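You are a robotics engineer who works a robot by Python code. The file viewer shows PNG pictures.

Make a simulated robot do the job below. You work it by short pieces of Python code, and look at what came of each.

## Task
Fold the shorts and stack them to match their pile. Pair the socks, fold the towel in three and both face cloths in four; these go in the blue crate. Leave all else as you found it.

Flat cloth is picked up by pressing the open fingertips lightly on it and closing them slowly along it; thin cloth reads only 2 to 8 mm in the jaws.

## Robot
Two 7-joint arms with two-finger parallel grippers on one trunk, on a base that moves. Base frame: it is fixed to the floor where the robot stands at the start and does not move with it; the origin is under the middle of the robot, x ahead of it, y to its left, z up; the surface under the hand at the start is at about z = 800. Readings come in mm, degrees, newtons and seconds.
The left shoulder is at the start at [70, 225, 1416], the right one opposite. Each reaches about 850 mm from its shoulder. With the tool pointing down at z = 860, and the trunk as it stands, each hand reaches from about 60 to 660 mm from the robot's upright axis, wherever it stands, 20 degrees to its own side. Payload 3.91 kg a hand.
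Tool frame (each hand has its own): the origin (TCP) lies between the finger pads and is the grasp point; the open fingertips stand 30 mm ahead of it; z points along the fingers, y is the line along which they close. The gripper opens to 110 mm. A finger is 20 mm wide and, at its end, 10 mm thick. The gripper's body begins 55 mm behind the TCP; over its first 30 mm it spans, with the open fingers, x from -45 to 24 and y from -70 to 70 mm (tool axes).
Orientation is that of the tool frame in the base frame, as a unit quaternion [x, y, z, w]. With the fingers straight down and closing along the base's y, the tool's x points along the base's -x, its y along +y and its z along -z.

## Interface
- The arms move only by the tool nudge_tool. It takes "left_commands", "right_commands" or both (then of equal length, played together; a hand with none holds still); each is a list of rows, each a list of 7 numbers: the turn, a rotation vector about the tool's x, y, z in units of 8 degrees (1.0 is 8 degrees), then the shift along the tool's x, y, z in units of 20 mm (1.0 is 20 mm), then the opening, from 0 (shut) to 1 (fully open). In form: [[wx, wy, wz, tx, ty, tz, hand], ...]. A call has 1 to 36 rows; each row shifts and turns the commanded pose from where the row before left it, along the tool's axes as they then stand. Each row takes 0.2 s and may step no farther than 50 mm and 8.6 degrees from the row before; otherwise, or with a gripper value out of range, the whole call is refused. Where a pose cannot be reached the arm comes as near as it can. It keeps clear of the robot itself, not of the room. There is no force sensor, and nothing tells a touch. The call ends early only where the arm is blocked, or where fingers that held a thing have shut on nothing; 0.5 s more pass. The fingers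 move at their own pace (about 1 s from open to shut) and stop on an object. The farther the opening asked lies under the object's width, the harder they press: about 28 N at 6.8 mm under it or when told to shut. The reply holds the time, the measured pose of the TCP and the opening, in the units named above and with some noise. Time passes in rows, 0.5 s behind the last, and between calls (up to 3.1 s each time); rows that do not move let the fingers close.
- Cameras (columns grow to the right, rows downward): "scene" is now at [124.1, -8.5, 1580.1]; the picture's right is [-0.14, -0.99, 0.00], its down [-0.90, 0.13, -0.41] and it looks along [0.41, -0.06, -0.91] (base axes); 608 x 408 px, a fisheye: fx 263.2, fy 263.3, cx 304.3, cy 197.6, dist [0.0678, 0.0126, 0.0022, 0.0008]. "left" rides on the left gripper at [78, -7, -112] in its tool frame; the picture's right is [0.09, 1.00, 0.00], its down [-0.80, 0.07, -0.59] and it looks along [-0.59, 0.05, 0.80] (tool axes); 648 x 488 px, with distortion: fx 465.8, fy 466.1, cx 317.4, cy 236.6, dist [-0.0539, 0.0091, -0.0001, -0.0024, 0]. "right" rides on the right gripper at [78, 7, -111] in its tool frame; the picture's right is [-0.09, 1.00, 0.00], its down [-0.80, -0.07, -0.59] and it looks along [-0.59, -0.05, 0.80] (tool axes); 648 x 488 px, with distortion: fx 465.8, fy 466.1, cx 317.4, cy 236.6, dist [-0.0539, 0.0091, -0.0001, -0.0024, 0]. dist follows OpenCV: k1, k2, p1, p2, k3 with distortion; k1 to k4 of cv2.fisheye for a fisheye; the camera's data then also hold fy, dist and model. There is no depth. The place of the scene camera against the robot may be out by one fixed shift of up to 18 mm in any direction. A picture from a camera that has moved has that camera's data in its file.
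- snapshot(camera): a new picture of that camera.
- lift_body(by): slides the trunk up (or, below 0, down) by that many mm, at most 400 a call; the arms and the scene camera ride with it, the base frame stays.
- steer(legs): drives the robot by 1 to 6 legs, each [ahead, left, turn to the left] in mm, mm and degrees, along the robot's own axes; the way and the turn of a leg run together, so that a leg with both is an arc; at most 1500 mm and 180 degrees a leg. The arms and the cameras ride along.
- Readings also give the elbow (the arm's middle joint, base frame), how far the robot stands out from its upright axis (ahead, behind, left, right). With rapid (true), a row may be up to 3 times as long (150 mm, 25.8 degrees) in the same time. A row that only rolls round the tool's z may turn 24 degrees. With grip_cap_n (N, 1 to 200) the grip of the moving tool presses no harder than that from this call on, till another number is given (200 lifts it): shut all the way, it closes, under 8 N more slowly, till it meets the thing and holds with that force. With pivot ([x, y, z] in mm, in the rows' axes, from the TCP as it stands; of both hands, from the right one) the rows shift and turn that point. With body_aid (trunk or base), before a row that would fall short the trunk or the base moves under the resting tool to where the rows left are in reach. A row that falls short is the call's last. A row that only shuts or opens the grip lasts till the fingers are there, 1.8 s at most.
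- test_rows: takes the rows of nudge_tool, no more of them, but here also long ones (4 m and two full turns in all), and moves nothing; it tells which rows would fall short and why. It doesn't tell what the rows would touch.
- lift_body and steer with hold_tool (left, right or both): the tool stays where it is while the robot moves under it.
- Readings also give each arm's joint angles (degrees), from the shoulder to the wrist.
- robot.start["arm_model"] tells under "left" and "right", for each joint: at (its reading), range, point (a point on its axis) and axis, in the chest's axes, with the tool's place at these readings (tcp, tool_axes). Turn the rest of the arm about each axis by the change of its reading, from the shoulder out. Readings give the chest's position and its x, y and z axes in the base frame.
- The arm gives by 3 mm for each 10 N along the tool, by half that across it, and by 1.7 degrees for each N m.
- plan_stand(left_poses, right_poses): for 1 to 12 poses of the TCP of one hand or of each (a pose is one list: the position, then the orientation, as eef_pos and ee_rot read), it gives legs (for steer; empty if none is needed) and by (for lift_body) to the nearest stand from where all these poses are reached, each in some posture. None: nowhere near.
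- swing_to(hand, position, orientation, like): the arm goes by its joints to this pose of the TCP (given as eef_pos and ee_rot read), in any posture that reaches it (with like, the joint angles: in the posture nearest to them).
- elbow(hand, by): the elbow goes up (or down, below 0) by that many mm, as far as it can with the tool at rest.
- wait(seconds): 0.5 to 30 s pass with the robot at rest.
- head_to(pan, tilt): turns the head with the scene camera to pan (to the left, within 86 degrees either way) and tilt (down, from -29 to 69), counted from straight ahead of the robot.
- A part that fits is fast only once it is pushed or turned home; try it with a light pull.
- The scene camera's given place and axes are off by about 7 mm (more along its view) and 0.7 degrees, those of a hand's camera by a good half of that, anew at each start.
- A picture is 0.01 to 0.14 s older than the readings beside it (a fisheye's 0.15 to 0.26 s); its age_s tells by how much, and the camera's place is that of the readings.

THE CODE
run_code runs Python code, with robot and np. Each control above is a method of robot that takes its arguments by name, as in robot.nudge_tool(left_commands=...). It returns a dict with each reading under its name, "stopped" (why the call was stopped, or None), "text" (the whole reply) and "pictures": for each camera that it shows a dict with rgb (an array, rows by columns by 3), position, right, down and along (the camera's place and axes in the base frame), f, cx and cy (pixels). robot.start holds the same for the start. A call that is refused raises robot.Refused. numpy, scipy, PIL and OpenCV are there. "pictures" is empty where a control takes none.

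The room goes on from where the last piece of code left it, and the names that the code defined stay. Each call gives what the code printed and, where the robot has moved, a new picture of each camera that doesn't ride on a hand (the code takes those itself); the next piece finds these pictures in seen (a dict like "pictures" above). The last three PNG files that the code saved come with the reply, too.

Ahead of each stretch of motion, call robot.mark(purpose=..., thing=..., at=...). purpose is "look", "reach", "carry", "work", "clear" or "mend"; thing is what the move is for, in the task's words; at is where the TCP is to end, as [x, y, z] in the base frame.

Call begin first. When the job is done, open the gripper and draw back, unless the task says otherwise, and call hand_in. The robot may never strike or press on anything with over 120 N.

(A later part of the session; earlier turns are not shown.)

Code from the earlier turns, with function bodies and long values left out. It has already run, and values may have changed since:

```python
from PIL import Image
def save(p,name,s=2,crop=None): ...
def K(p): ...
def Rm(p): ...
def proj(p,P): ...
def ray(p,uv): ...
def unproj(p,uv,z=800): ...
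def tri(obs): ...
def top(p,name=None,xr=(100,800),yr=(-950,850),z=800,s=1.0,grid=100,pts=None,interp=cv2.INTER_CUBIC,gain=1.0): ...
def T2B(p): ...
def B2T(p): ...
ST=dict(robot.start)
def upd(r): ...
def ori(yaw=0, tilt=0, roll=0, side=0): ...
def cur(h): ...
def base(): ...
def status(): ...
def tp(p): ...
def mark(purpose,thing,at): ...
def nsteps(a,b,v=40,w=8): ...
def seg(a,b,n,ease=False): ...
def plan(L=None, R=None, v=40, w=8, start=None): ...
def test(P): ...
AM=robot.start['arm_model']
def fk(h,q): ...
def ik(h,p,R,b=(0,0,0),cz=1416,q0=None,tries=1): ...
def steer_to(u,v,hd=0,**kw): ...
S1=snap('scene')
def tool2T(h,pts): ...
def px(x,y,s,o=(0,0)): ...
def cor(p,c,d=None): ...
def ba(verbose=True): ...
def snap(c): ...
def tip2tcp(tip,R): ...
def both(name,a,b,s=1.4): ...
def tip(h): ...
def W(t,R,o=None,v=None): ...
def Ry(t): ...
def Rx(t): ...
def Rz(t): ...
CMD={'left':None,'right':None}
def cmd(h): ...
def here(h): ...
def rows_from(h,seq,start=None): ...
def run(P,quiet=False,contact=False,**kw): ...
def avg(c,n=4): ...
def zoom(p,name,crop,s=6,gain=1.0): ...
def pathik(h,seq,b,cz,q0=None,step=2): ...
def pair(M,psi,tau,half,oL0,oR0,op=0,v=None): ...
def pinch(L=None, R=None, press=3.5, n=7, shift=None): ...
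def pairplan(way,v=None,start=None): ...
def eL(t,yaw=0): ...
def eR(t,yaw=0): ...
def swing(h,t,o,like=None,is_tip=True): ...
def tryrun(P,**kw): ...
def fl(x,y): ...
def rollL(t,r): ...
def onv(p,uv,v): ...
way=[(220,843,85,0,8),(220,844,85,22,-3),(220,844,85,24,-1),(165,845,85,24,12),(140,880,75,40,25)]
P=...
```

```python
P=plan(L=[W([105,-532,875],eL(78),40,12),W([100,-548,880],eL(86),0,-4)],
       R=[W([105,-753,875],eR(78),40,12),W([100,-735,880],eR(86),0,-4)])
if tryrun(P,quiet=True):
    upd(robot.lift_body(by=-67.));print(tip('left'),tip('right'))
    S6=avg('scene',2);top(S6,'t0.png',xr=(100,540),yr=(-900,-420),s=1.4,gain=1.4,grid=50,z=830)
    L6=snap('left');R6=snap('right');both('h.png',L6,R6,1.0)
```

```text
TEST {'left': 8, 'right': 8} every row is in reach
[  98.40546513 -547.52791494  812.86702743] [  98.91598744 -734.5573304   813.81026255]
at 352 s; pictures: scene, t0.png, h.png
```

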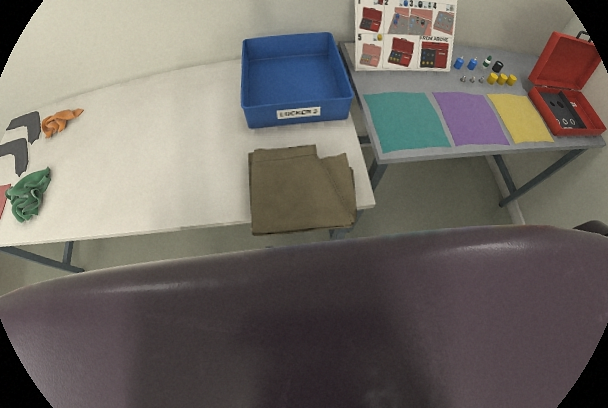

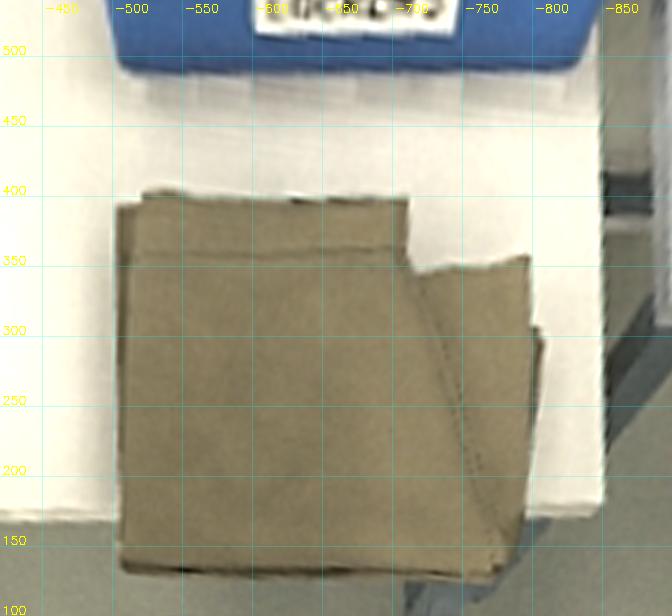

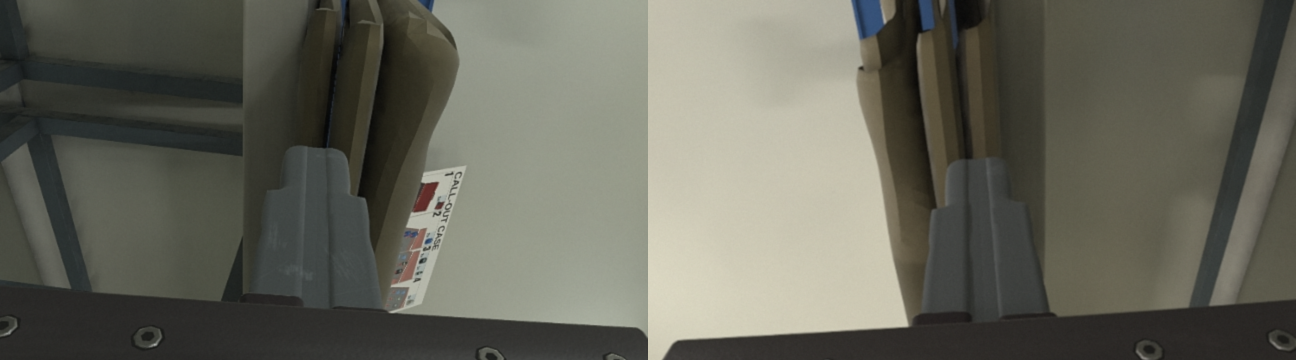

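```python
P=plan(L=[W([122,-548,813],eL(87),0,12),W([180,-548,813],eL(87),0,8)],R=[W([122,-735,813],eR(87),0,12),W([180,-735,813],eR(87),0,8)])
if tryrun(P,quiet=True):
    print(tip('left'),tip('right'))
    S6=avg('scene',3)
    Image.fromarray(np.hstack([top(s,None,xr=(130,520),yr=(-870,-470),s=1.6,gain=1.4,grid=50,z=820) for s in(cor(S1,'scene'),S6)])).save('t0.png')
    L6=snap('left');R6=snap('right');both('h.png',L6,R6,0.9)
```

```text
TEST {'left': 10, 'right': 10} every row is in reach
[ 180.45563039 -548.29054087  812.82421911] [ 180.04341756 -734.7598762   812.97827561]
at 355 s; pictures: scene, t0.png, h.png
```

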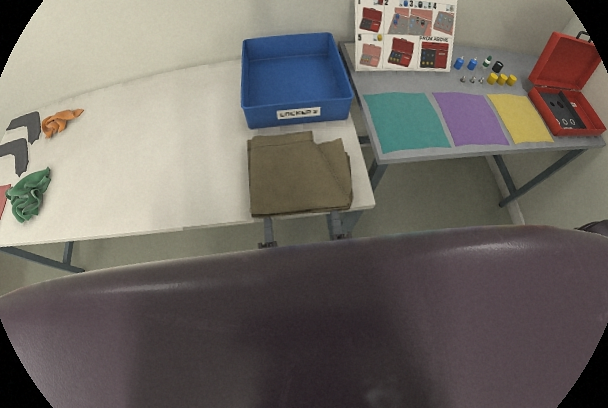

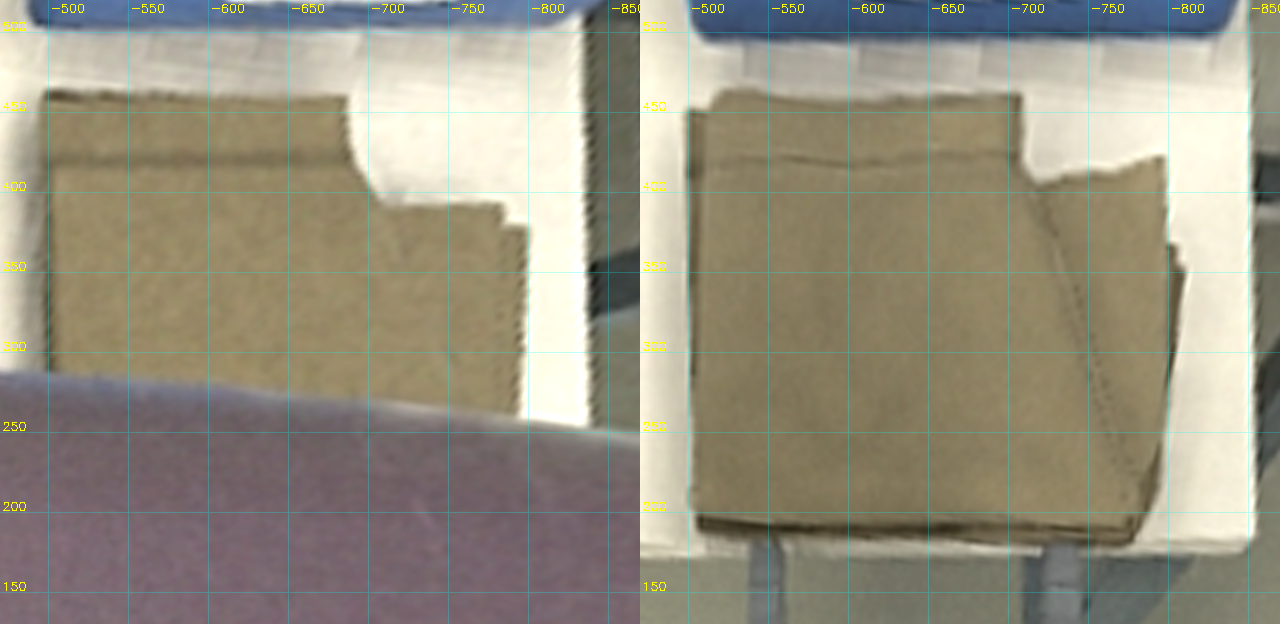

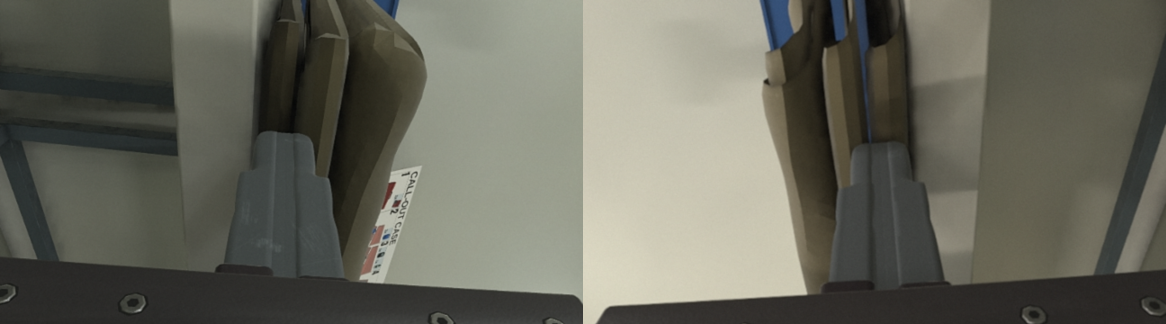

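```python
P=plan(L=[W([187,-548,813],eL(87),0,6),W([187,-548,813],eL(87),0,-1),W([130,-548,820],eL(85),0,20),W([150,-470,940],eL(50),30,35)],R=[W([194,-735,813],eR(87),0,6),W([194,-735,813],eR(87),0,-1),W([130,-735,820],eR(85),0,20),W([150,-790,940],eR(50),30,35)])
if tryrun(P):
    S6=avg('scene',4);top(S6,'t0.png',xr=(130,1000),yr=(-950,-420),s=1.1,gain=1.3,grid=50,z=800)
    zoom(S6,'c1.png',(225,20,385,230),4,1.3); SC=S6
```

```text
TEST {'left': 13, 'right': 13} every row is in reach
err {'left': array([0.6, 1.3, 0.1]), 'right': array([1.3, 0.1, 1. ])}
left [ 127.6 -468.7  959.4] z [ 0.76 -0.01 -0.64] y [0.64 0.   0.76] open 29.9 elb [-318. -303. 1136.] q [-45.  19. -32. 133.  39. -30. -96.]
right [ 128.3 -789.9  960.3] z [ 0.76 -0.   -0.65] y [-0.65 -0.   -0.76] open 29.9 elb [-330. -933. 1155.] q [-50.  20. -23. 135.  31. -30. -92.]
t 357.7 base [-1.957e+02 -6.145e+02  5.000e-01] chest z 1351.7 out [360.0, 260.0, 380.0, 390.0] stopped None
at 358 s; pictures: scene, t0.png, c1.png
```

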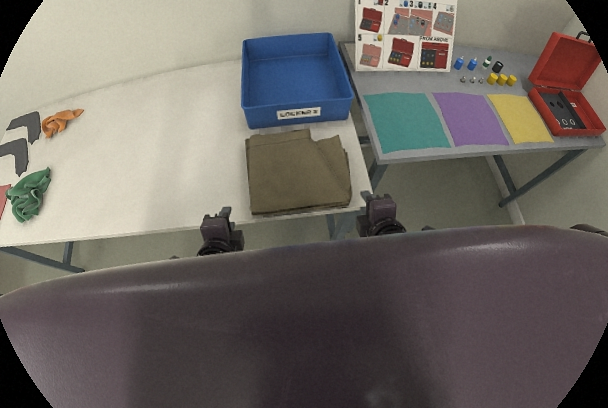

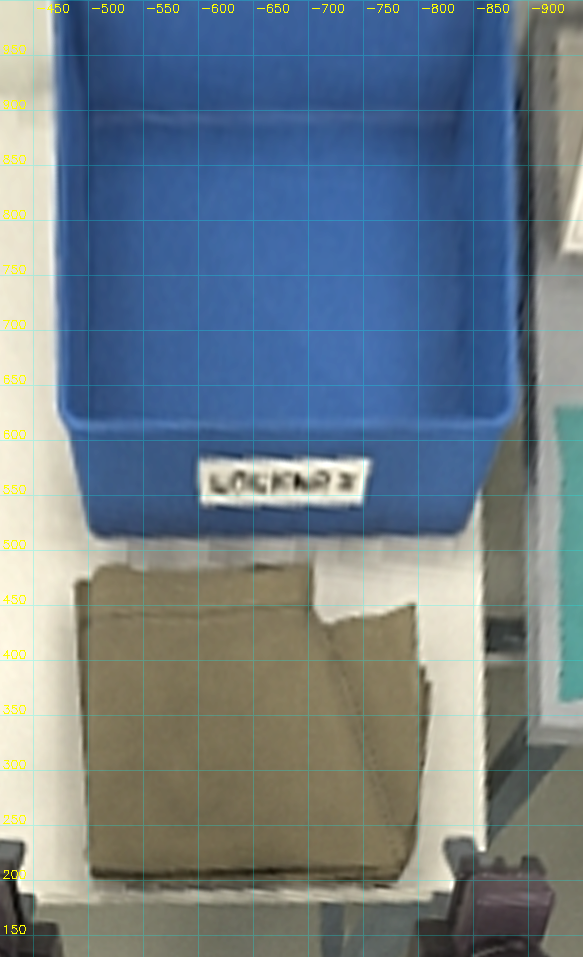

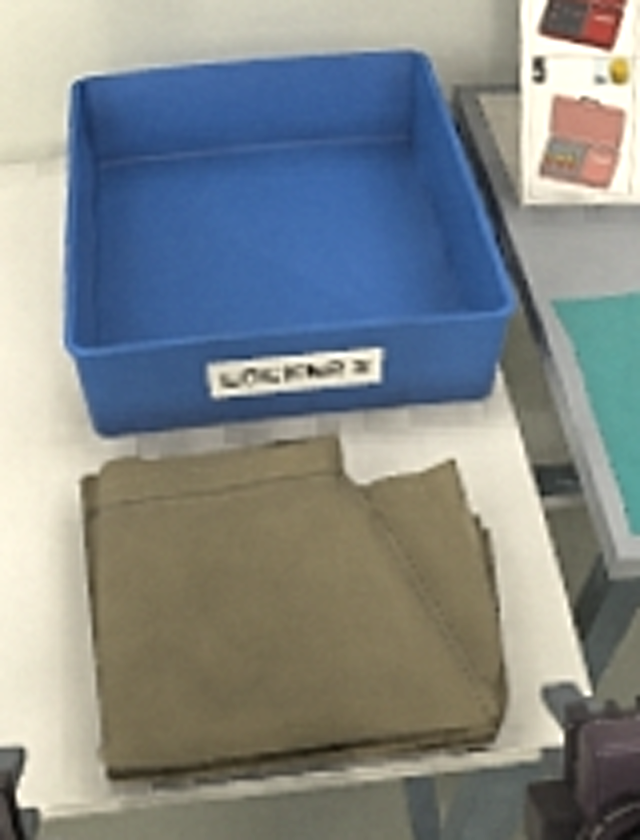

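```python
mark('reach','socks',[700,600,900])
steer_to(140,470,8)
SK=avg('scene',6);top(SK,'t0.png',xr=(420,960),yr=(250,950),s=1.8,gain=1.3,grid=50,z=802)
```

```text
leg [ 415.4 1057.4    7.5] dt 5.9
left [441.5 648.8 959.2] z [ 0.76  0.11 -0.64] y [0.63 0.09 0.77] open 29.9 elb [ -23.  751. 1136.] q [-45.  19. -32. 132.  39. -30. -97.]
right [487.  331.9 959.7] z [ 0.76  0.1  -0.64] y [-0.64 -0.09 -0.77] open 29.9 elb [  54.  125. 1155.] q [-50.  20. -23. 134.  32. -30. -92.]
t 363.6 base [144.4 464.1   8.5] chest z 1351.8 out [360.0, 260.0, 380.0, 390.0] stopped None
at 364 s; pictures: scene, t0.png
```

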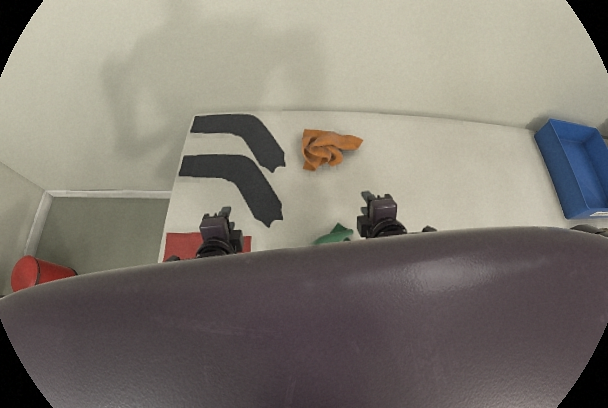

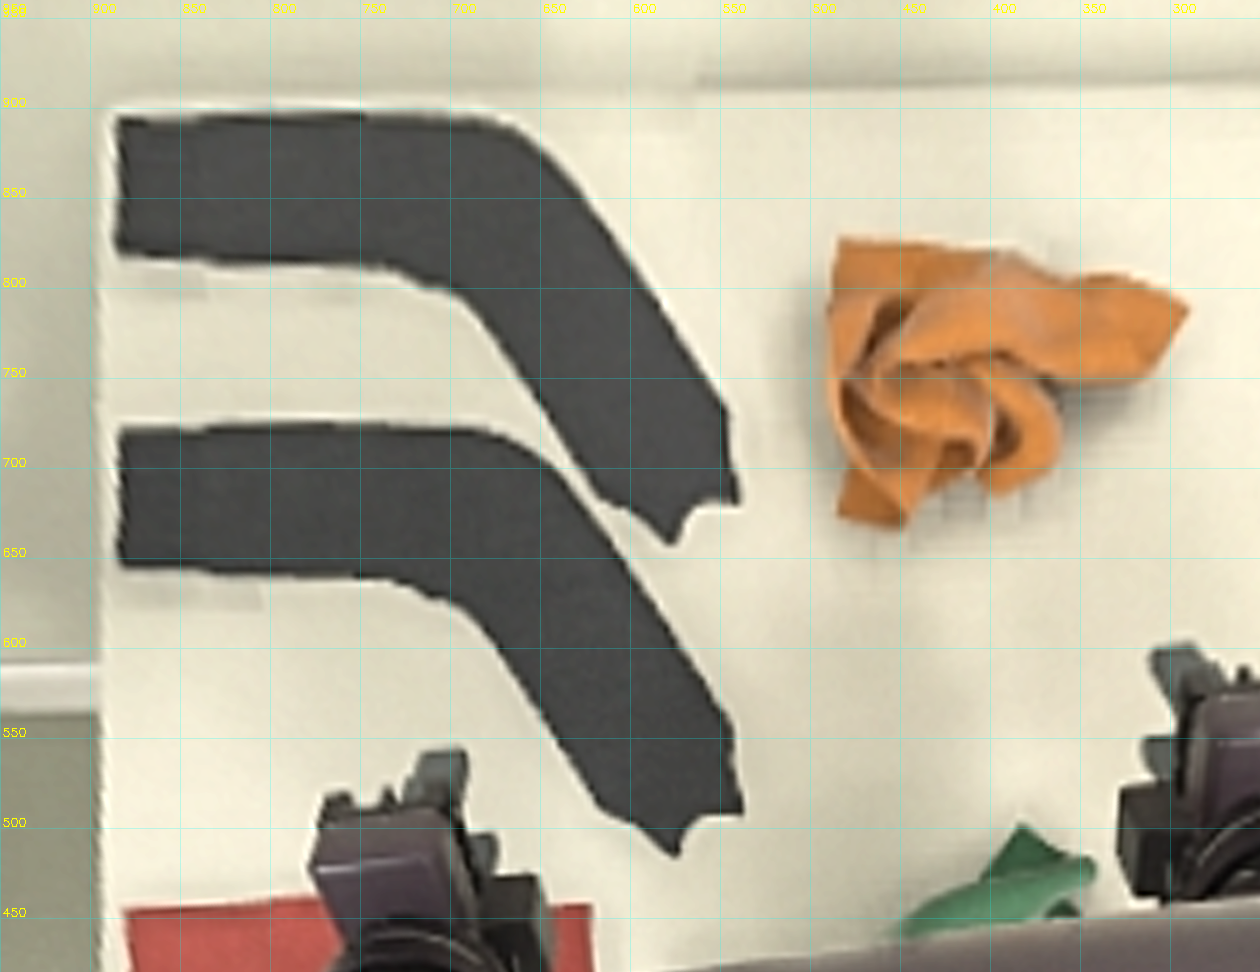

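```python
status()
import inspect
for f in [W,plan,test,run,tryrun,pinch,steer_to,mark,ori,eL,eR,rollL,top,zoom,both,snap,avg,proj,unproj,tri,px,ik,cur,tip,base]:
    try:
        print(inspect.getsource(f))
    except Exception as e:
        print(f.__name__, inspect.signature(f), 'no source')
```

```text
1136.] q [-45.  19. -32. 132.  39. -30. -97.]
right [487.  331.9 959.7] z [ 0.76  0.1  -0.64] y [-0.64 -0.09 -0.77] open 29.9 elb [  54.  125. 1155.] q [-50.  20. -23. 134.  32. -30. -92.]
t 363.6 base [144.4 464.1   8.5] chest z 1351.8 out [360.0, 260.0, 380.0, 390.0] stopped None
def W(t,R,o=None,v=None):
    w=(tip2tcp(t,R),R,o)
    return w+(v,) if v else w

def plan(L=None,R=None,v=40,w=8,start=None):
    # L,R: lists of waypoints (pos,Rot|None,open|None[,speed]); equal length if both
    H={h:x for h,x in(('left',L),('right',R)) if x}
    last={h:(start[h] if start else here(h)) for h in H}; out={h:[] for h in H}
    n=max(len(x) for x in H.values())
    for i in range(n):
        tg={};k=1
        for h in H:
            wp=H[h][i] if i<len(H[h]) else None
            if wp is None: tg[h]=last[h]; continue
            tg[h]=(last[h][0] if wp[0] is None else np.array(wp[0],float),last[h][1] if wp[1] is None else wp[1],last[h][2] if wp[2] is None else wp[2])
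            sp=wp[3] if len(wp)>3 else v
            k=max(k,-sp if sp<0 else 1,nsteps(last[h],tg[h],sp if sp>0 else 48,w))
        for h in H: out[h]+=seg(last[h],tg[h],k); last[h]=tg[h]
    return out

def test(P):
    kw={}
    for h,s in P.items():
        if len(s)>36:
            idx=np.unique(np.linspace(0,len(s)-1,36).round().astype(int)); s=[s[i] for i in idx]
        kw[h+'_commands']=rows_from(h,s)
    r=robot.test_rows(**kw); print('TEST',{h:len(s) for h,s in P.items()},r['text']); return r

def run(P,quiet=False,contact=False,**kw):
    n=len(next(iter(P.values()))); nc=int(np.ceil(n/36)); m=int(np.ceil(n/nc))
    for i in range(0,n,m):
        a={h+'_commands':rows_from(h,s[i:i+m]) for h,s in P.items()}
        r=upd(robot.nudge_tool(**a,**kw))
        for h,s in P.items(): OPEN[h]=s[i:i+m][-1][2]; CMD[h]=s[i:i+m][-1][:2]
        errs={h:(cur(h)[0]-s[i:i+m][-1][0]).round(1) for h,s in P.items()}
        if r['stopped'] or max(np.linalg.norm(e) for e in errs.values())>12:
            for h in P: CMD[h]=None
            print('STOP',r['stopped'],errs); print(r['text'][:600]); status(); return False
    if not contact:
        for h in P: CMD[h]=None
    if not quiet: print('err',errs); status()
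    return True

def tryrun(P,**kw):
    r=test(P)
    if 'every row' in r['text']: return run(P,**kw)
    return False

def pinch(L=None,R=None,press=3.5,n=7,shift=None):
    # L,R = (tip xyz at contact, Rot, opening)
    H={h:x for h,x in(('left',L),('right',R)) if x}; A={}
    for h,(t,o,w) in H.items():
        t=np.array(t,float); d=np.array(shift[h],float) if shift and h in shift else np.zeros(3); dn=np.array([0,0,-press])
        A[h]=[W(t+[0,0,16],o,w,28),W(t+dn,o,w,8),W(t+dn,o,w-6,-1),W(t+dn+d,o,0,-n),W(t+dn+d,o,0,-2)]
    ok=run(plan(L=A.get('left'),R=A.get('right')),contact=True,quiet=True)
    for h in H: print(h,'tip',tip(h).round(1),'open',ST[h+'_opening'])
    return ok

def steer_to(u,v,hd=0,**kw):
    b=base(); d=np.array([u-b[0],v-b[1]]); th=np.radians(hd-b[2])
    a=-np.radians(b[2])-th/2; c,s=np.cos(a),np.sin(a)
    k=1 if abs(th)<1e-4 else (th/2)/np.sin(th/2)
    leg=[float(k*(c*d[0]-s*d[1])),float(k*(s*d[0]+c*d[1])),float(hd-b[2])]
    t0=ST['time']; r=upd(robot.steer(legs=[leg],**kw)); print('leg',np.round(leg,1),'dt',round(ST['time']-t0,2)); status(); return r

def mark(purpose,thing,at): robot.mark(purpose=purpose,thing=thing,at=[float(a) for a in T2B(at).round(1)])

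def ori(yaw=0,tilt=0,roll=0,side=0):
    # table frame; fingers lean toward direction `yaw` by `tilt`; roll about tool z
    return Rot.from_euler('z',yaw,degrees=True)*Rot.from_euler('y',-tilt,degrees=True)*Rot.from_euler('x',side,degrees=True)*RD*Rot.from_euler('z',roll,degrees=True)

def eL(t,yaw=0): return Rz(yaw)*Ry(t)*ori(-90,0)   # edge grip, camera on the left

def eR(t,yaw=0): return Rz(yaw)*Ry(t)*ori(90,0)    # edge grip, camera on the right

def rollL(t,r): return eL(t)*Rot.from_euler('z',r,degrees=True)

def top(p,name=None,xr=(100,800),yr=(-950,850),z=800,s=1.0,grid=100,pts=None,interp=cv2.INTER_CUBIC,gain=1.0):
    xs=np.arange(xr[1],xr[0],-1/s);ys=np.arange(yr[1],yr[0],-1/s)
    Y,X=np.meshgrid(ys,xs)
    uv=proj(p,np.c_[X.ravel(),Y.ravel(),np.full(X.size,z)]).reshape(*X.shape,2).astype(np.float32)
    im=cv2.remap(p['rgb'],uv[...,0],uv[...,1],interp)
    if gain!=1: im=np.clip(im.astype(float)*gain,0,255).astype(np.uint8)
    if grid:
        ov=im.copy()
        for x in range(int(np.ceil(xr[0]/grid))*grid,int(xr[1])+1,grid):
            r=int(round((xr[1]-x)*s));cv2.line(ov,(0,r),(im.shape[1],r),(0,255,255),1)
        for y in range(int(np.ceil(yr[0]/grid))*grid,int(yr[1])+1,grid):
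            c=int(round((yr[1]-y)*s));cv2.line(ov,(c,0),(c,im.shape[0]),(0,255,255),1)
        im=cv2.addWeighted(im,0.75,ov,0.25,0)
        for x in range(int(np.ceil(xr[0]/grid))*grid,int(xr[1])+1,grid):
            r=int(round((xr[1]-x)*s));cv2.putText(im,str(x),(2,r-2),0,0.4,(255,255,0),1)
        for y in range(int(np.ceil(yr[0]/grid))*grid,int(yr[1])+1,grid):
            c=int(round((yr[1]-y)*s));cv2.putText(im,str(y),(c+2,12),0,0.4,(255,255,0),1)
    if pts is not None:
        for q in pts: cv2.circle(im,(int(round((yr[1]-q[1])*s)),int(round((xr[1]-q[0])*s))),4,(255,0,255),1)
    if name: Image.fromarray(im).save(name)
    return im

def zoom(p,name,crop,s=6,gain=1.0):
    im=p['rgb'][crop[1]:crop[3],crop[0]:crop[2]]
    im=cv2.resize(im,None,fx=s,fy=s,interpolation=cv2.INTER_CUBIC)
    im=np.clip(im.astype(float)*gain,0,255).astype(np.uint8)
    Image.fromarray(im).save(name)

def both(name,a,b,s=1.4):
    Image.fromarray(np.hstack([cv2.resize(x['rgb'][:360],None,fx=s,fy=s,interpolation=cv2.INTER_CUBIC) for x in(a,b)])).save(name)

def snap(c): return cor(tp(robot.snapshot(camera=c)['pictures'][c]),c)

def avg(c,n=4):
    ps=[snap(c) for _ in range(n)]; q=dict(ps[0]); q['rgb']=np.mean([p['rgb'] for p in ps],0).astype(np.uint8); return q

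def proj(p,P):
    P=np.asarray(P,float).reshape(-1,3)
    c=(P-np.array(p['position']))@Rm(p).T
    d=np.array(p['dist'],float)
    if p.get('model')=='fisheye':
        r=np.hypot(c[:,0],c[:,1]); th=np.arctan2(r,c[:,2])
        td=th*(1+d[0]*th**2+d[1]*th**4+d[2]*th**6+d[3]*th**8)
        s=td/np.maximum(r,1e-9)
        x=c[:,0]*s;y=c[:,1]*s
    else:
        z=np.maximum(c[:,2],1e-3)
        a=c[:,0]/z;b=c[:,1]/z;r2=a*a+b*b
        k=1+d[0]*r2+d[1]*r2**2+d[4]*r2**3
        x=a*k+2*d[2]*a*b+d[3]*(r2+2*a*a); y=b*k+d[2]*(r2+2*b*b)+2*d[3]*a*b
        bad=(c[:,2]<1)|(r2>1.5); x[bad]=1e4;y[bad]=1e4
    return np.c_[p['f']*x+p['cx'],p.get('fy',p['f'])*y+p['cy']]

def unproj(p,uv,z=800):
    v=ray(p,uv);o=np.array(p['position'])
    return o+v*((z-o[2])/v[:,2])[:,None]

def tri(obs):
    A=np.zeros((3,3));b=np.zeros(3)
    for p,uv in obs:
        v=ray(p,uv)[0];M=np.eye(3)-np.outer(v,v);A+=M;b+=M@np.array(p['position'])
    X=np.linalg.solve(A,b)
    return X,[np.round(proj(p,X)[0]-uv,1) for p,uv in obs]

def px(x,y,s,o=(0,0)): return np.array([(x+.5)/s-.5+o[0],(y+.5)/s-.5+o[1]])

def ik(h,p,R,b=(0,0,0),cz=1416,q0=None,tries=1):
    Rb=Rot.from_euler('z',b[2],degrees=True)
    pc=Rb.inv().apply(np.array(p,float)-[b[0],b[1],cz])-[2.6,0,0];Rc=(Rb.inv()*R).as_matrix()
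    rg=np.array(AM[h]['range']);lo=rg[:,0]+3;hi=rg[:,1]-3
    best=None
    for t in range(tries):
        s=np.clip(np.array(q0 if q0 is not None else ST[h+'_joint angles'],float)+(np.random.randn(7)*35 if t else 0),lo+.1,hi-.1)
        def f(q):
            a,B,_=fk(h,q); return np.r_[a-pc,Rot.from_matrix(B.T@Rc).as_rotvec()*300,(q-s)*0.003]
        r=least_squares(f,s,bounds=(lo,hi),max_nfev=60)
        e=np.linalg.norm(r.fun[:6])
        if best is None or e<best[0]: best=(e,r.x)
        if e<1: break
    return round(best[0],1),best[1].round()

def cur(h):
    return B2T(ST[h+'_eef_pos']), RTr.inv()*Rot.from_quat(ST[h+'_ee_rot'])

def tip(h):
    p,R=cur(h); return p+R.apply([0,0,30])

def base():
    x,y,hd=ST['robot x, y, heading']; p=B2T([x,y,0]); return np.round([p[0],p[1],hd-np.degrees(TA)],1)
at 364 s; pictures: none, as the robot has not moved
```

```python
S=avg('scene',6)
zoom(S,'a.png',(0,0,608,408),s=2)
top(S,'b.png',xr=(180,950),yr=(200,950),z=803,s=1.4,grid=50)
Lp=snap('left');Rp=snap('right')
Image.fromarray(np.hstack([Lp['rgb'],Rp['rgb']])).save('c.png')
print(S['position'],S['along'])
print(ST.keys())
import time
```

```text
[ 266.48897495  470.71081983 1496.2313689 ] [ 0.40705538  0.00877047 -0.91336137]
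dict_keys(['stopped', 'text', 'time', 'left_eef_pos', 'left_ee_rot', 'left_opening', 'left_joint angles', 'left_elbow', 'right_eef_pos', 'right_ee_rot', 'right_opening', 'right_joint angles', 'right_elbow', 'trunk travel left (down, up)', 'robot x, y, heading', 'stands out', 'chest position', 'chest axes', 'head pan, tilt', 'pictures', 'arm_model', "right joints allow a turn about the tool's z of", "left joints allow a turn about the tool's z of", 'stopped in row 10 (left hand)', 'right hand out of reach, approached as far as the arm can', 'left hand out of reach, approached as far as the arm can'])
at 364 s; pictures: a.png, b.png, c.png
```

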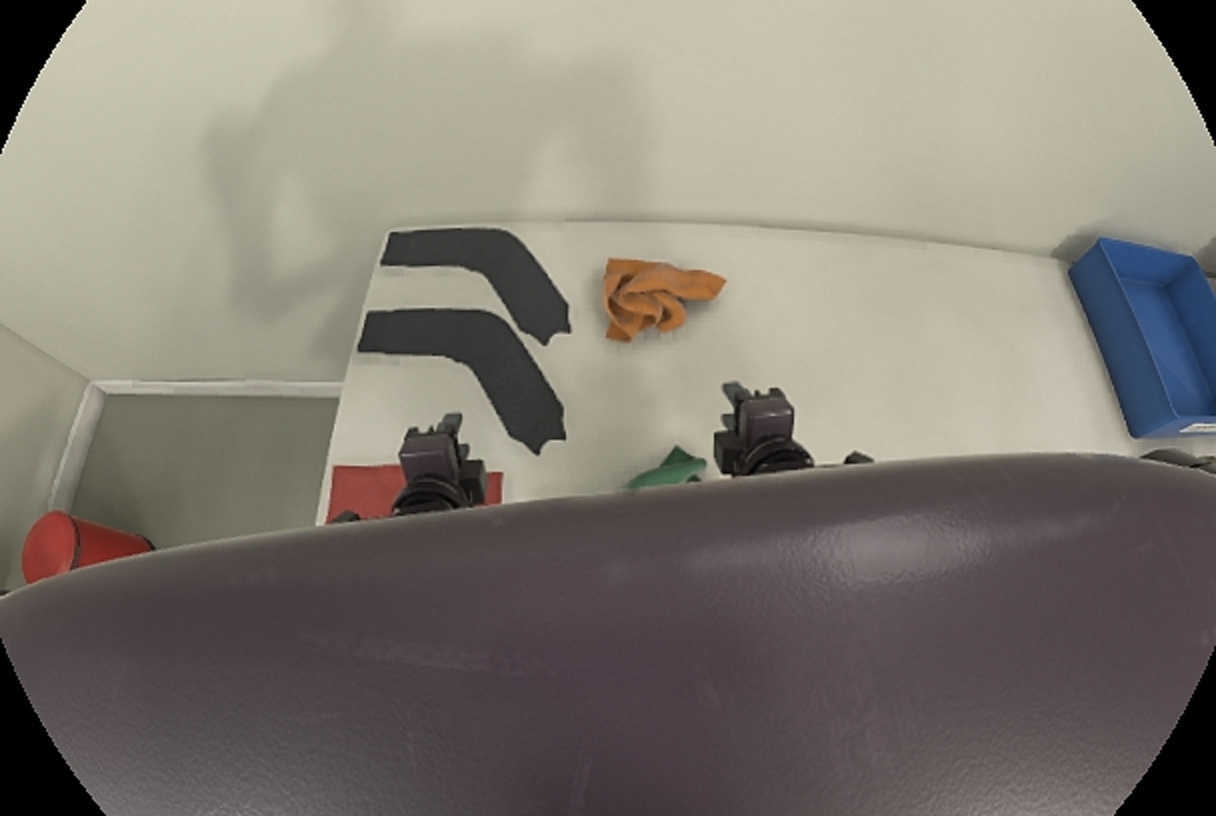

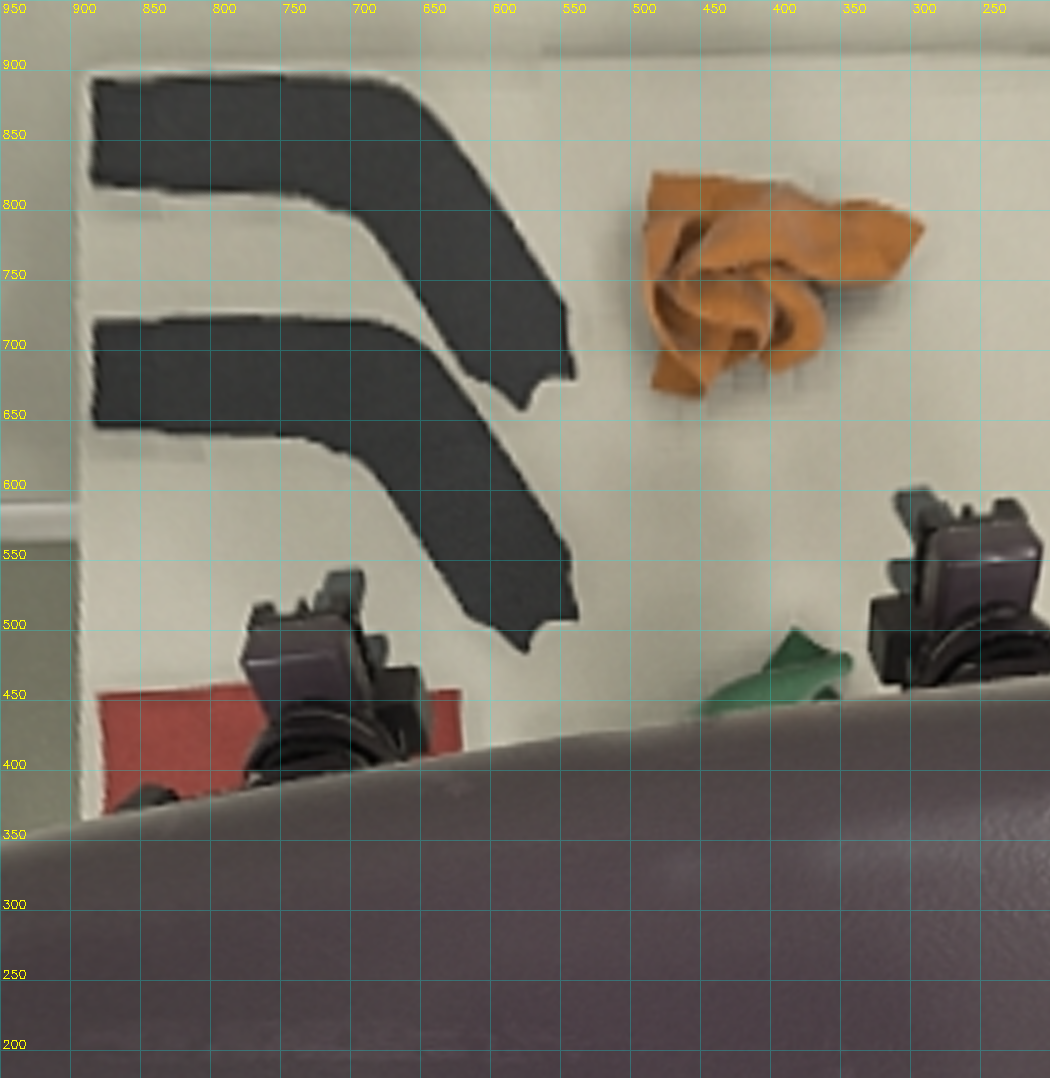

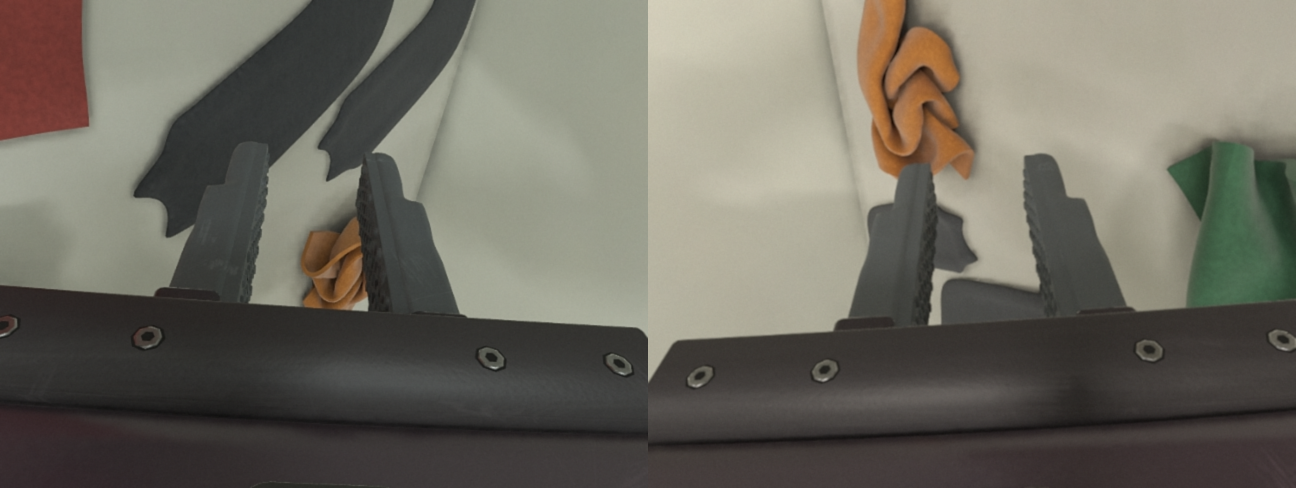

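```python
b=base()
def chk(h,t,R,b,cz,q0=None,tries=2):
    return ik(h,tip2tcp(np.array(t,float),R),R,b,cz,q0,tries)
for cz in (1260,1220,1180):
    print('cz',cz)
    for t in (15,25,35):
        print(' L cuff tilt',t,chk('left',(857,853,803),ori(0,t),b,cz),chk('left',(685,851,803),ori(0,t),b,cz))
    for t in (0,15):
        print(' R toe tilt',t,chk('right',(712,586,800),ori(32,t),b,cz),chk('right',(540,584,800),ori(32,t),b,cz))
    print(' heel L',chk('left',(672,672,800),ori(-29,0),b,cz),' heel R',chk('right',(672,672,800),ori(-29,0),b,cz))
    print(' heel up L',chk('left',(640,640,1060),ori(-29,29),b,cz),' heel up R',chk('right',(640,640,1060),ori(-29,29),b,cz))
print(AM['left']['range'],AM['right']['range'])
```

```text
cz 1260
 L cuff tilt 15 (np.float64(21.5), array([ 65.,   5.,   7.,   7.,  -0., -56., -16.])) (np.float64(0.0), array([ 25.,  -6.,  13.,  75.,  44., -82., -64.]))
 L cuff tilt 25 (np.float64(0.0), array([ 58.,   2.,  20.,  17.,   9., -50., -32.])) (np.float64(0.0), array([ 19., -14.,  25.,  85.,  28., -74., -61.]))
 L cuff tilt 35 (np.float64(0.0), array([ 47.,  -5.,  31.,  38.,  10., -48., -44.])) (np.float64(0.0), array([ 13., -17.,  32.,  90.,  -6., -66., -38.]))
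 R toe tilt 0 (np.float64(0.0), array([ 39., -20., -22.,  45.,  19., -88., -13.])) (np.float64(0.0), array([  17.,   -7.,  -53.,   83.,   47., -103.,  -17.]))
 R toe tilt 15 (np.float64(0.0), array([ 25., -20., -23.,  63.,  37., -76., -32.])) (np.float64(0.0), array([  8.,  -6., -55.,  91.,  68., -85., -36.]))
 heel L (np.float64(0.0), array([ 26.,  -4., -21.,  70.,  44., -98., -61.]))  heel R (np.float64(21.2), array([ 49., -20., -31.,  31., -49., -75., 121.]))
 heel up L (np.float64(13.4), array([  17.,  -17.,   -4.,  121.,    0., -112.,  -32.]))  heel up R (np.float64(50.7), array([  49.,  -17.,  -52.,   76.,   -0., -112.,   86.]))
cz 1220
 L cuff tilt 15 (np.float64(9.6), array([ 68.,   5.,   6.,   7.,  -0., -60., -16.])) (np.float64(0.0), array([ 25.,  -1.,   7.,  79.,  50., -89., -64.]))
 L cuff tilt 25 (np.float64(0.0), array([ 55.,  -2.,  22.,  31.,  18., -59., -41.])) (np.float64(0.0), array([ 21., -12.,  20.,  88.,  41., -79., -69.]))
 L cuff tilt 35 (np.float64(0.0), array([ 46.,  -8.,  30.,  47.,  14., -55., -47.])) (np.float64(0.0), array([ 16., -20.,  32.,  96.,   7., -72., -50.]))
 R toe tilt 0 (np.float64(0.0), array([ 40., -20., -25.,  50.,  31., -94., -22.])) (np.float64(0.0), array([  19.,   -5.,  -53.,   89.,   41., -109.,  -10.]))
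 R toe tilt 15 (np.float64(0.0), array([ 27., -20., -26.,  66.,  48., -82., -40.])) (np.float64(0.0), array([ 14.,   2., -60., 100.,  53., -95., -16.]))
 heel L (np.float64(0.0), array([  27.,   -0.,  -24.,   76.,   42., -106.,  -57.]))  heel R (np.float64(22.9), array([ 57., -20., -33.,  28., -67., -70., 139.]))
 heel up L (np.float64(36.6), array([  19.,  -17.,   -5.,  121.,   -0., -112.,  -30.]))  heel up R (np.float64(68.9), array([  53.,  -19.,  -49.,   73.,   -0., -112.,   84.]))
cz 1180
 L cuff tilt 15 (np.float64(0.0), array([ 70.,   5.,   7.,   9.,   3., -65., -19.])) (np.float64(0.0), array([ 26.,   4.,   1.,  83.,  52., -98., -61.]))
 L cuff tilt 25 (np.float64(0.0), array([ 54.,  -3.,  20.,  39.,  23., -66., -44.])) (np.float64(0.0), array([ 22.,  -7.,  12.,  91.,  49., -87., -70.]))
 L cuff tilt 35 (np.float64(0.0), array([ 47.,  -9.,  28.,  53.,  19., -60., -50.])) (np.float64(0.0), array([ 18., -20.,  27., 100.,  24., -77., -62.]))
 R toe tilt 0 (np.float64(0.0), array([  42.,  -19.,  -29.,   52.,   40., -101.,  -29.])) (np.float64(4.0), array([  12.,  -10.,  -39.,   96.,    0., -112.,   17.]))
 R toe tilt 15 (np.float64(0.0), array([ 31., -17., -31.,  70.,  51., -90., -39.])) (np.float64(0.0), array([  18.,    4.,  -60.,  105.,   43., -102.,   -5.]))
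 heel L (np.float64(0.0), array([  29.,    2.,  -25.,   81.,   40., -112.,  -54.]))  heel R (np.float64(38.8), array([ 34., -20., -33.,  64.,   7., -99.,  69.]))
 heel up L (np.float64(59.2), array([  23.,  -17.,   -5.,  121.,   -0., -112.,  -29.]))  heel up R (np.float64(85.5), array([  57.,  -20.,  -48.,   72.,    3., -112.,   80.]))
[[-66.0, 170.0], [-23.0, 147.0], [-147.0, 147.0], [2.0, 144.0], [-84.0, 84.0], [-115.0, 115.0], [-172.0, 172.0]] [[-66.0, 170.0], [-23.0, 147.0], [-147.0, 147.0], [2.0, 144.0], [-84.0, 84.0], [-115.0, 115.0], [-172.0, 172.0]]
at 364 s; pictures: none, as the robot has not moved
```

```python
CMD['left']=None;CMD['right']=None
RLs=ori(0,28); RRs=ori(32,12)
dz=110
P=plan(L=[W((835,853,852+dz),RLs,42,38)],R=[W((703,581,850+dz),RRs,42,38)])
r=test(P)
if 'every row' in r['text']:
    mark('reach','far sock',(845,853,830))
    if run(P):
        upd(robot.lift_body(by=-dz)); status(); print(tip('left'),tip('right'))
        Lp=avg('left',2);Rp=avg('right',2)
        top(Lp,'a.png',xr=(620,940),yr=(600,930),z=802,s=2.5,grid=50,gain=1.2)
        top(Rp,'b.png',xr=(560,880),yr=(440,770),z=802,s=2.5,grid=50,gain=1.2)
        Image.fromarray(np.hstack([Lp['rgb'],Rp['rgb']])).save('c.png')
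```

```text
TEST {'left': 12, 'right': 12} right hand would fall short: row 6, 7, 8, 9, 10, 11, 12 (row 6: the arm would meet the robot's body; short by 27.0 mm and 6.0 degrees; another posture of the arm reaches the last pose; with body_aid the robot looks for a place from which the rows are in reach)
at 364 s; pictures: scene
```

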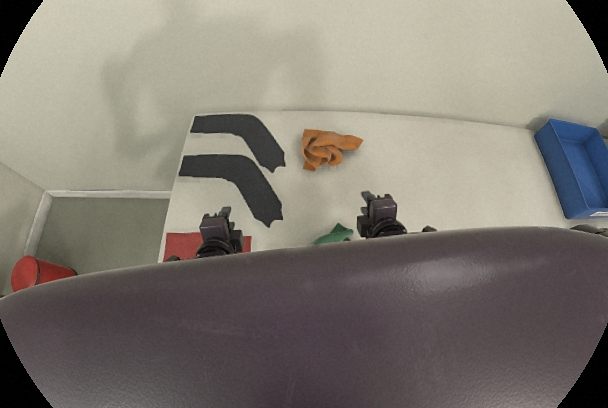

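```python
print(tip('left'),tip('right'))
for mid,Rm_ in [((660,400,965),ori(60,20)),((680,400,965),ori(45,10)),((620,380,965),ori(60,0)),((700,450,965),ori(60,25))]:
    P=plan(L=[W((660,760,965),ori(-40,35),42,38),W((835,853,852+dz),RLs,42,38)],R=[W(mid,Rm_,42,38),W((703,581,850+dz),RRs,42,38)])
    print(mid); r=test(P)
```

```text
[464.34514008 651.997091   939.96752794] [509.73432911 335.04913768 940.42302518]
(660, 400, 965)
TEST {'left': 14, 'right': 14} right hand would fall short: row 12, 13, 14 (row 12: the arm would meet the robot's body; short by 20.0 mm and 3.0 degrees; another posture of the arm reaches the last pose; with body_aid the robot looks for a place from which the rows are in reach)
(680, 400, 965)
TEST {'left': 15, 'right': 15} right hand would fall short: row 14, 15 (row 14: the arm would meet the robot's body; short by 20.0 mm and 1.0 degrees; another posture of the arm reaches the last pose; with body_aid the robot looks for a place from which the rows are in reach)
(620, 380, 965)
TEST {'left': 14, 'right': 14} right hand would fall short: row 10, 12, 13, 14 (row 10: the arm would meet the robot's body; short by 10.0 mm and 1.0 degrees; another posture of the arm reaches the last pose; with body_aid the robot looks for a place from which the rows are in reach)
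(700, 450, 965)
TEST {'left': 14, 'right': 14} every row is in reach
at 364 s; pictures: scene
```

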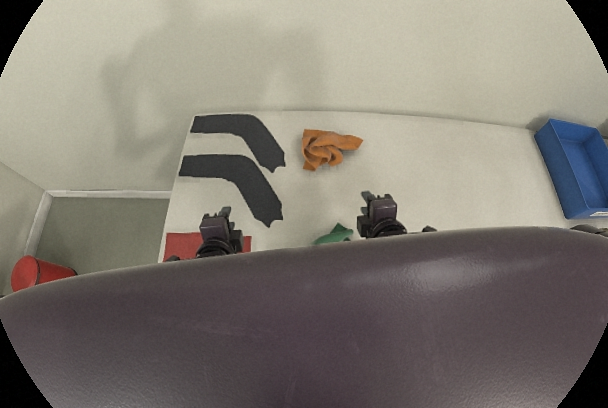

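```python
def seq(dz,RRs,mid=(700,450,965),Rm_=ori(60,25),toe=(712,586)):
    L=[W((660,760,965),ori(-40,35),42,38),W((835,853,852+dz),RLs,42,38),W((857,853,804+dz),RLs,42,38),W((800,853,870+dz),RLs,42,38),W((685,851,806+dz),RLs,42,38)]
    R=[W(mid,Rm_,42,38),W((toe[0]-9,toe[1]-5,850+dz),RRs,42,38),W((*toe,800+dz),RRs,42,38),W((toe[0]-57,toe[1],865+dz),RRs,42,38),W((toe[0]-172,toe[1]-2,802+dz),RRs,42,38)]
    return plan(L=L,R=R)
for RR_ in [ori(32,12),ori(32,0),ori(32,25),ori(55,12),ori(55,30)]:
    r=test(seq(110,RR_))
```

```text
TEST {'left': 23, 'right': 23} every row is in reach
TEST {'left': 23, 'right': 23} every row is in reach
TEST {'left': 23, 'right': 23} every row is in reach
TEST {'left': 23, 'right': 23} every row is in reach
TEST {'left': 23, 'right': 23} every row is in reach
at 364 s; pictures: scene
```

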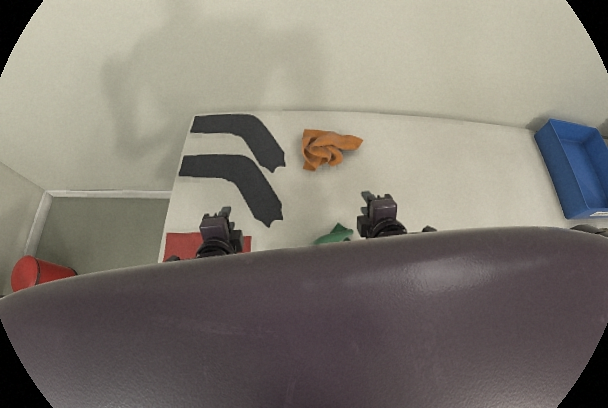

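```python
RRs=ori(32,12)
P=plan(L=[W((660,760,965),ori(-40,35),42,38),W((835,853,852+dz),RLs,42,38)],R=[W((700,450,965),ori(60,25),42,38),W((703,581,850+dz),RRs,42,38)])
mark('reach','far sock',(831,853,879))
if run(P):
    upd(robot.lift_body(by=-dz)); status(); print(tip('left'),tip('right'))
    Lp=avg('left',2);Rp=avg('right',2)
    top(Lp,'a.png',xr=(620,940),yr=(600,930),z=802,s=2.5,grid=50,gain=1.2)
    top(Rp,'b.png',xr=(560,880),yr=(440,770),z=802,s=2.5,grid=50,gain=1.2)
    Image.fromarray(np.hstack([Lp['rgb'],Rp['rgb']])).save('c.png')
```

```text
err {'left': array([ 0.8, -0.5, -0.8]), 'right': array([ 0.6,  0.5, -0.1])}
left [821.7 852.5 987.7] z [ 0.47  0.   -0.88] y [0. 1. 0.] open 40.9 elb [ 391.  833. 1192.] q [ 52.  22. -22.  45. -51. -47.  48.]
right [698.3 578.2 989.2] z [ 0.18  0.11 -0.98] y [-0.53  0.85  0.  ] open 40.9 elb [ 508.  295. 1212.] q [ 60.   2. -58.  58. -83. -46. 106.]
t 371.2 base [144.5 464.2   8.5] chest z 1352.0 out [760.0, 260.0, 410.0, 300.0] stopped None
left [821.5 852.5 878.5] z [ 0.47  0.   -0.88] y [0. 1. 0.] open 40.9 elb [ 391.  833. 1082.] q [ 52.  22. -22.  45. -51. -47.  48.]
right [697.3 578.6 880.2] z [ 0.18  0.11 -0.98] y [-0.53  0.85 -0.  ] open 40.9 elb [ 508.  295. 1103.] q [ 60.   2. -58.  58. -84. -46. 107.]
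t 373.1 base [144.5 464.2   8.5] chest z 1241.7 out [760.0, 260.0, 410.0, 300.0] stopped None
[835.56545112 852.54891444 851.97831302] [702.63035539 581.9023092  850.86049641]
at 373 s; pictures: scene, a.png, b.png, c.png
```

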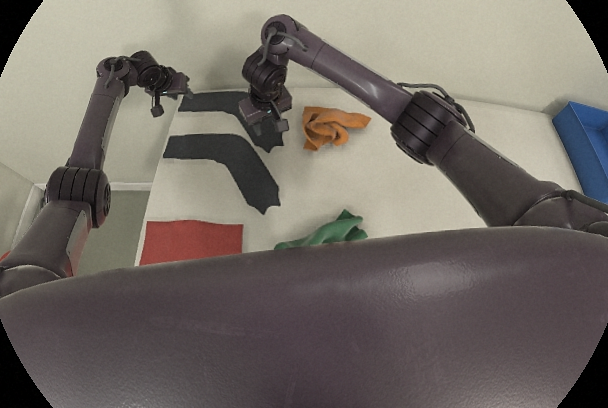

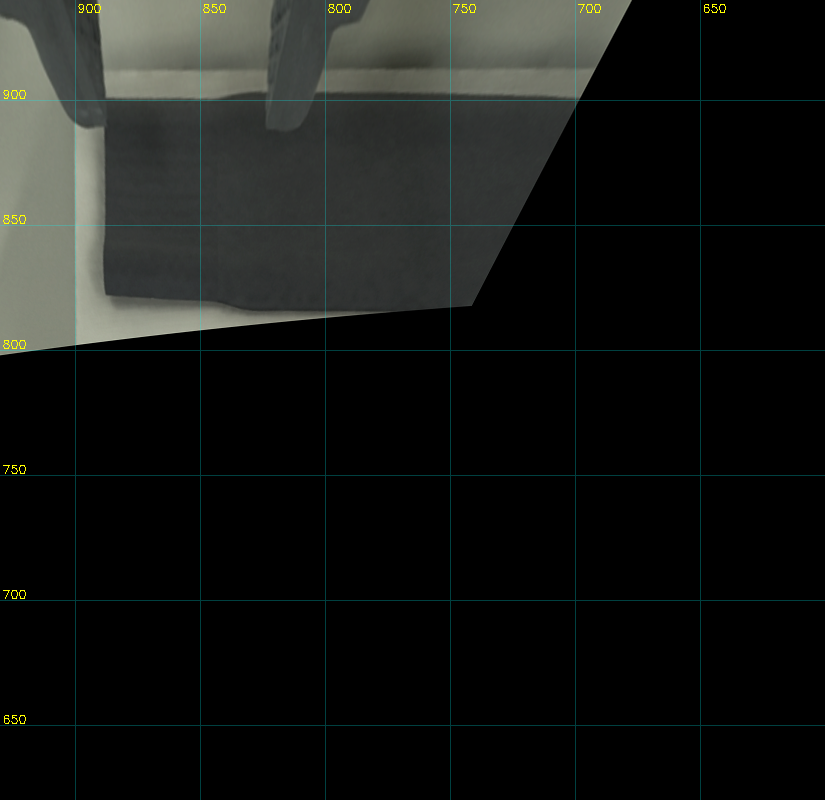

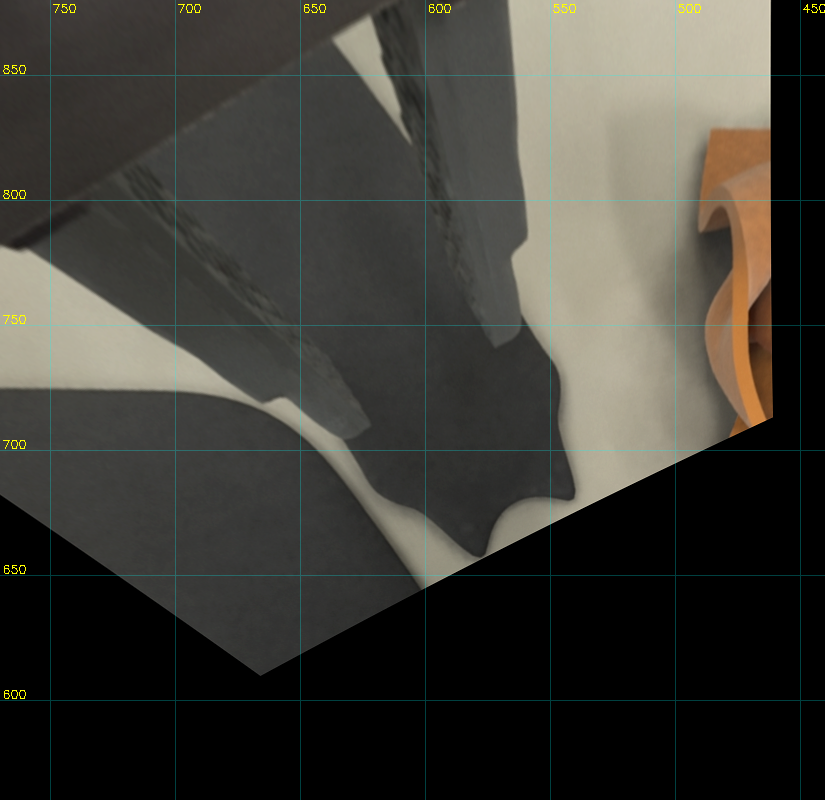

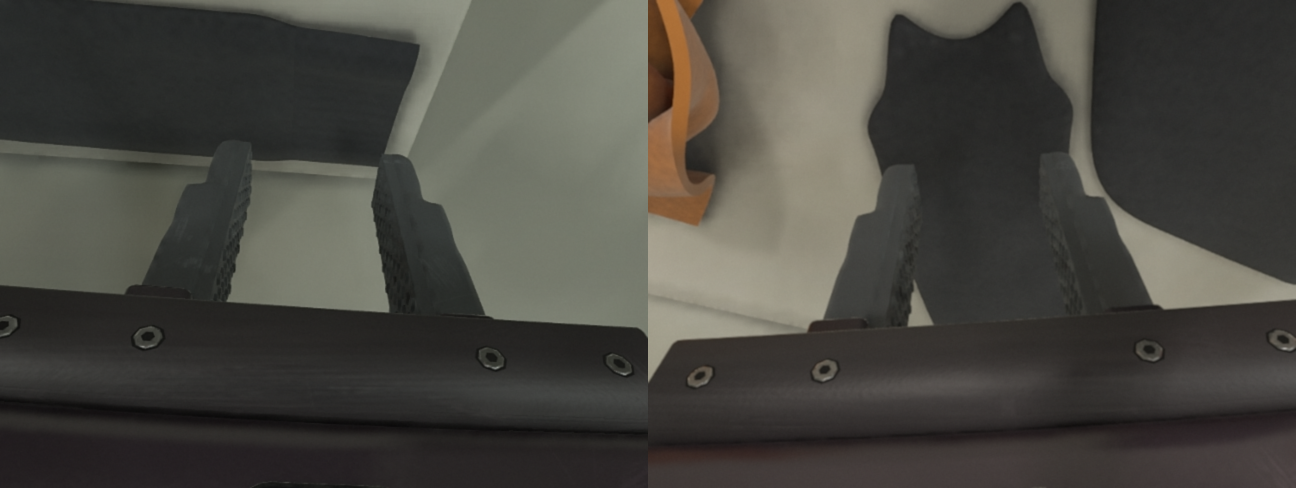

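```python
mark('reach','far sock',(850,845,830))
pinch(L=((864,855,806),RLs,42),R=((715,589,803.4),RRs,42),press=3.0,n=7,shift={'left':(0,-19,0)})
Lp=snap('left');Rp=snap('right')
both('a.png',Lp,Rp,1.2)
```

```text
left tip [866.9 837.4 807.2] open 4.9
right tip [715.9 589.7 804. ] open 4.3
at 377 s; pictures: scene, a.png
```

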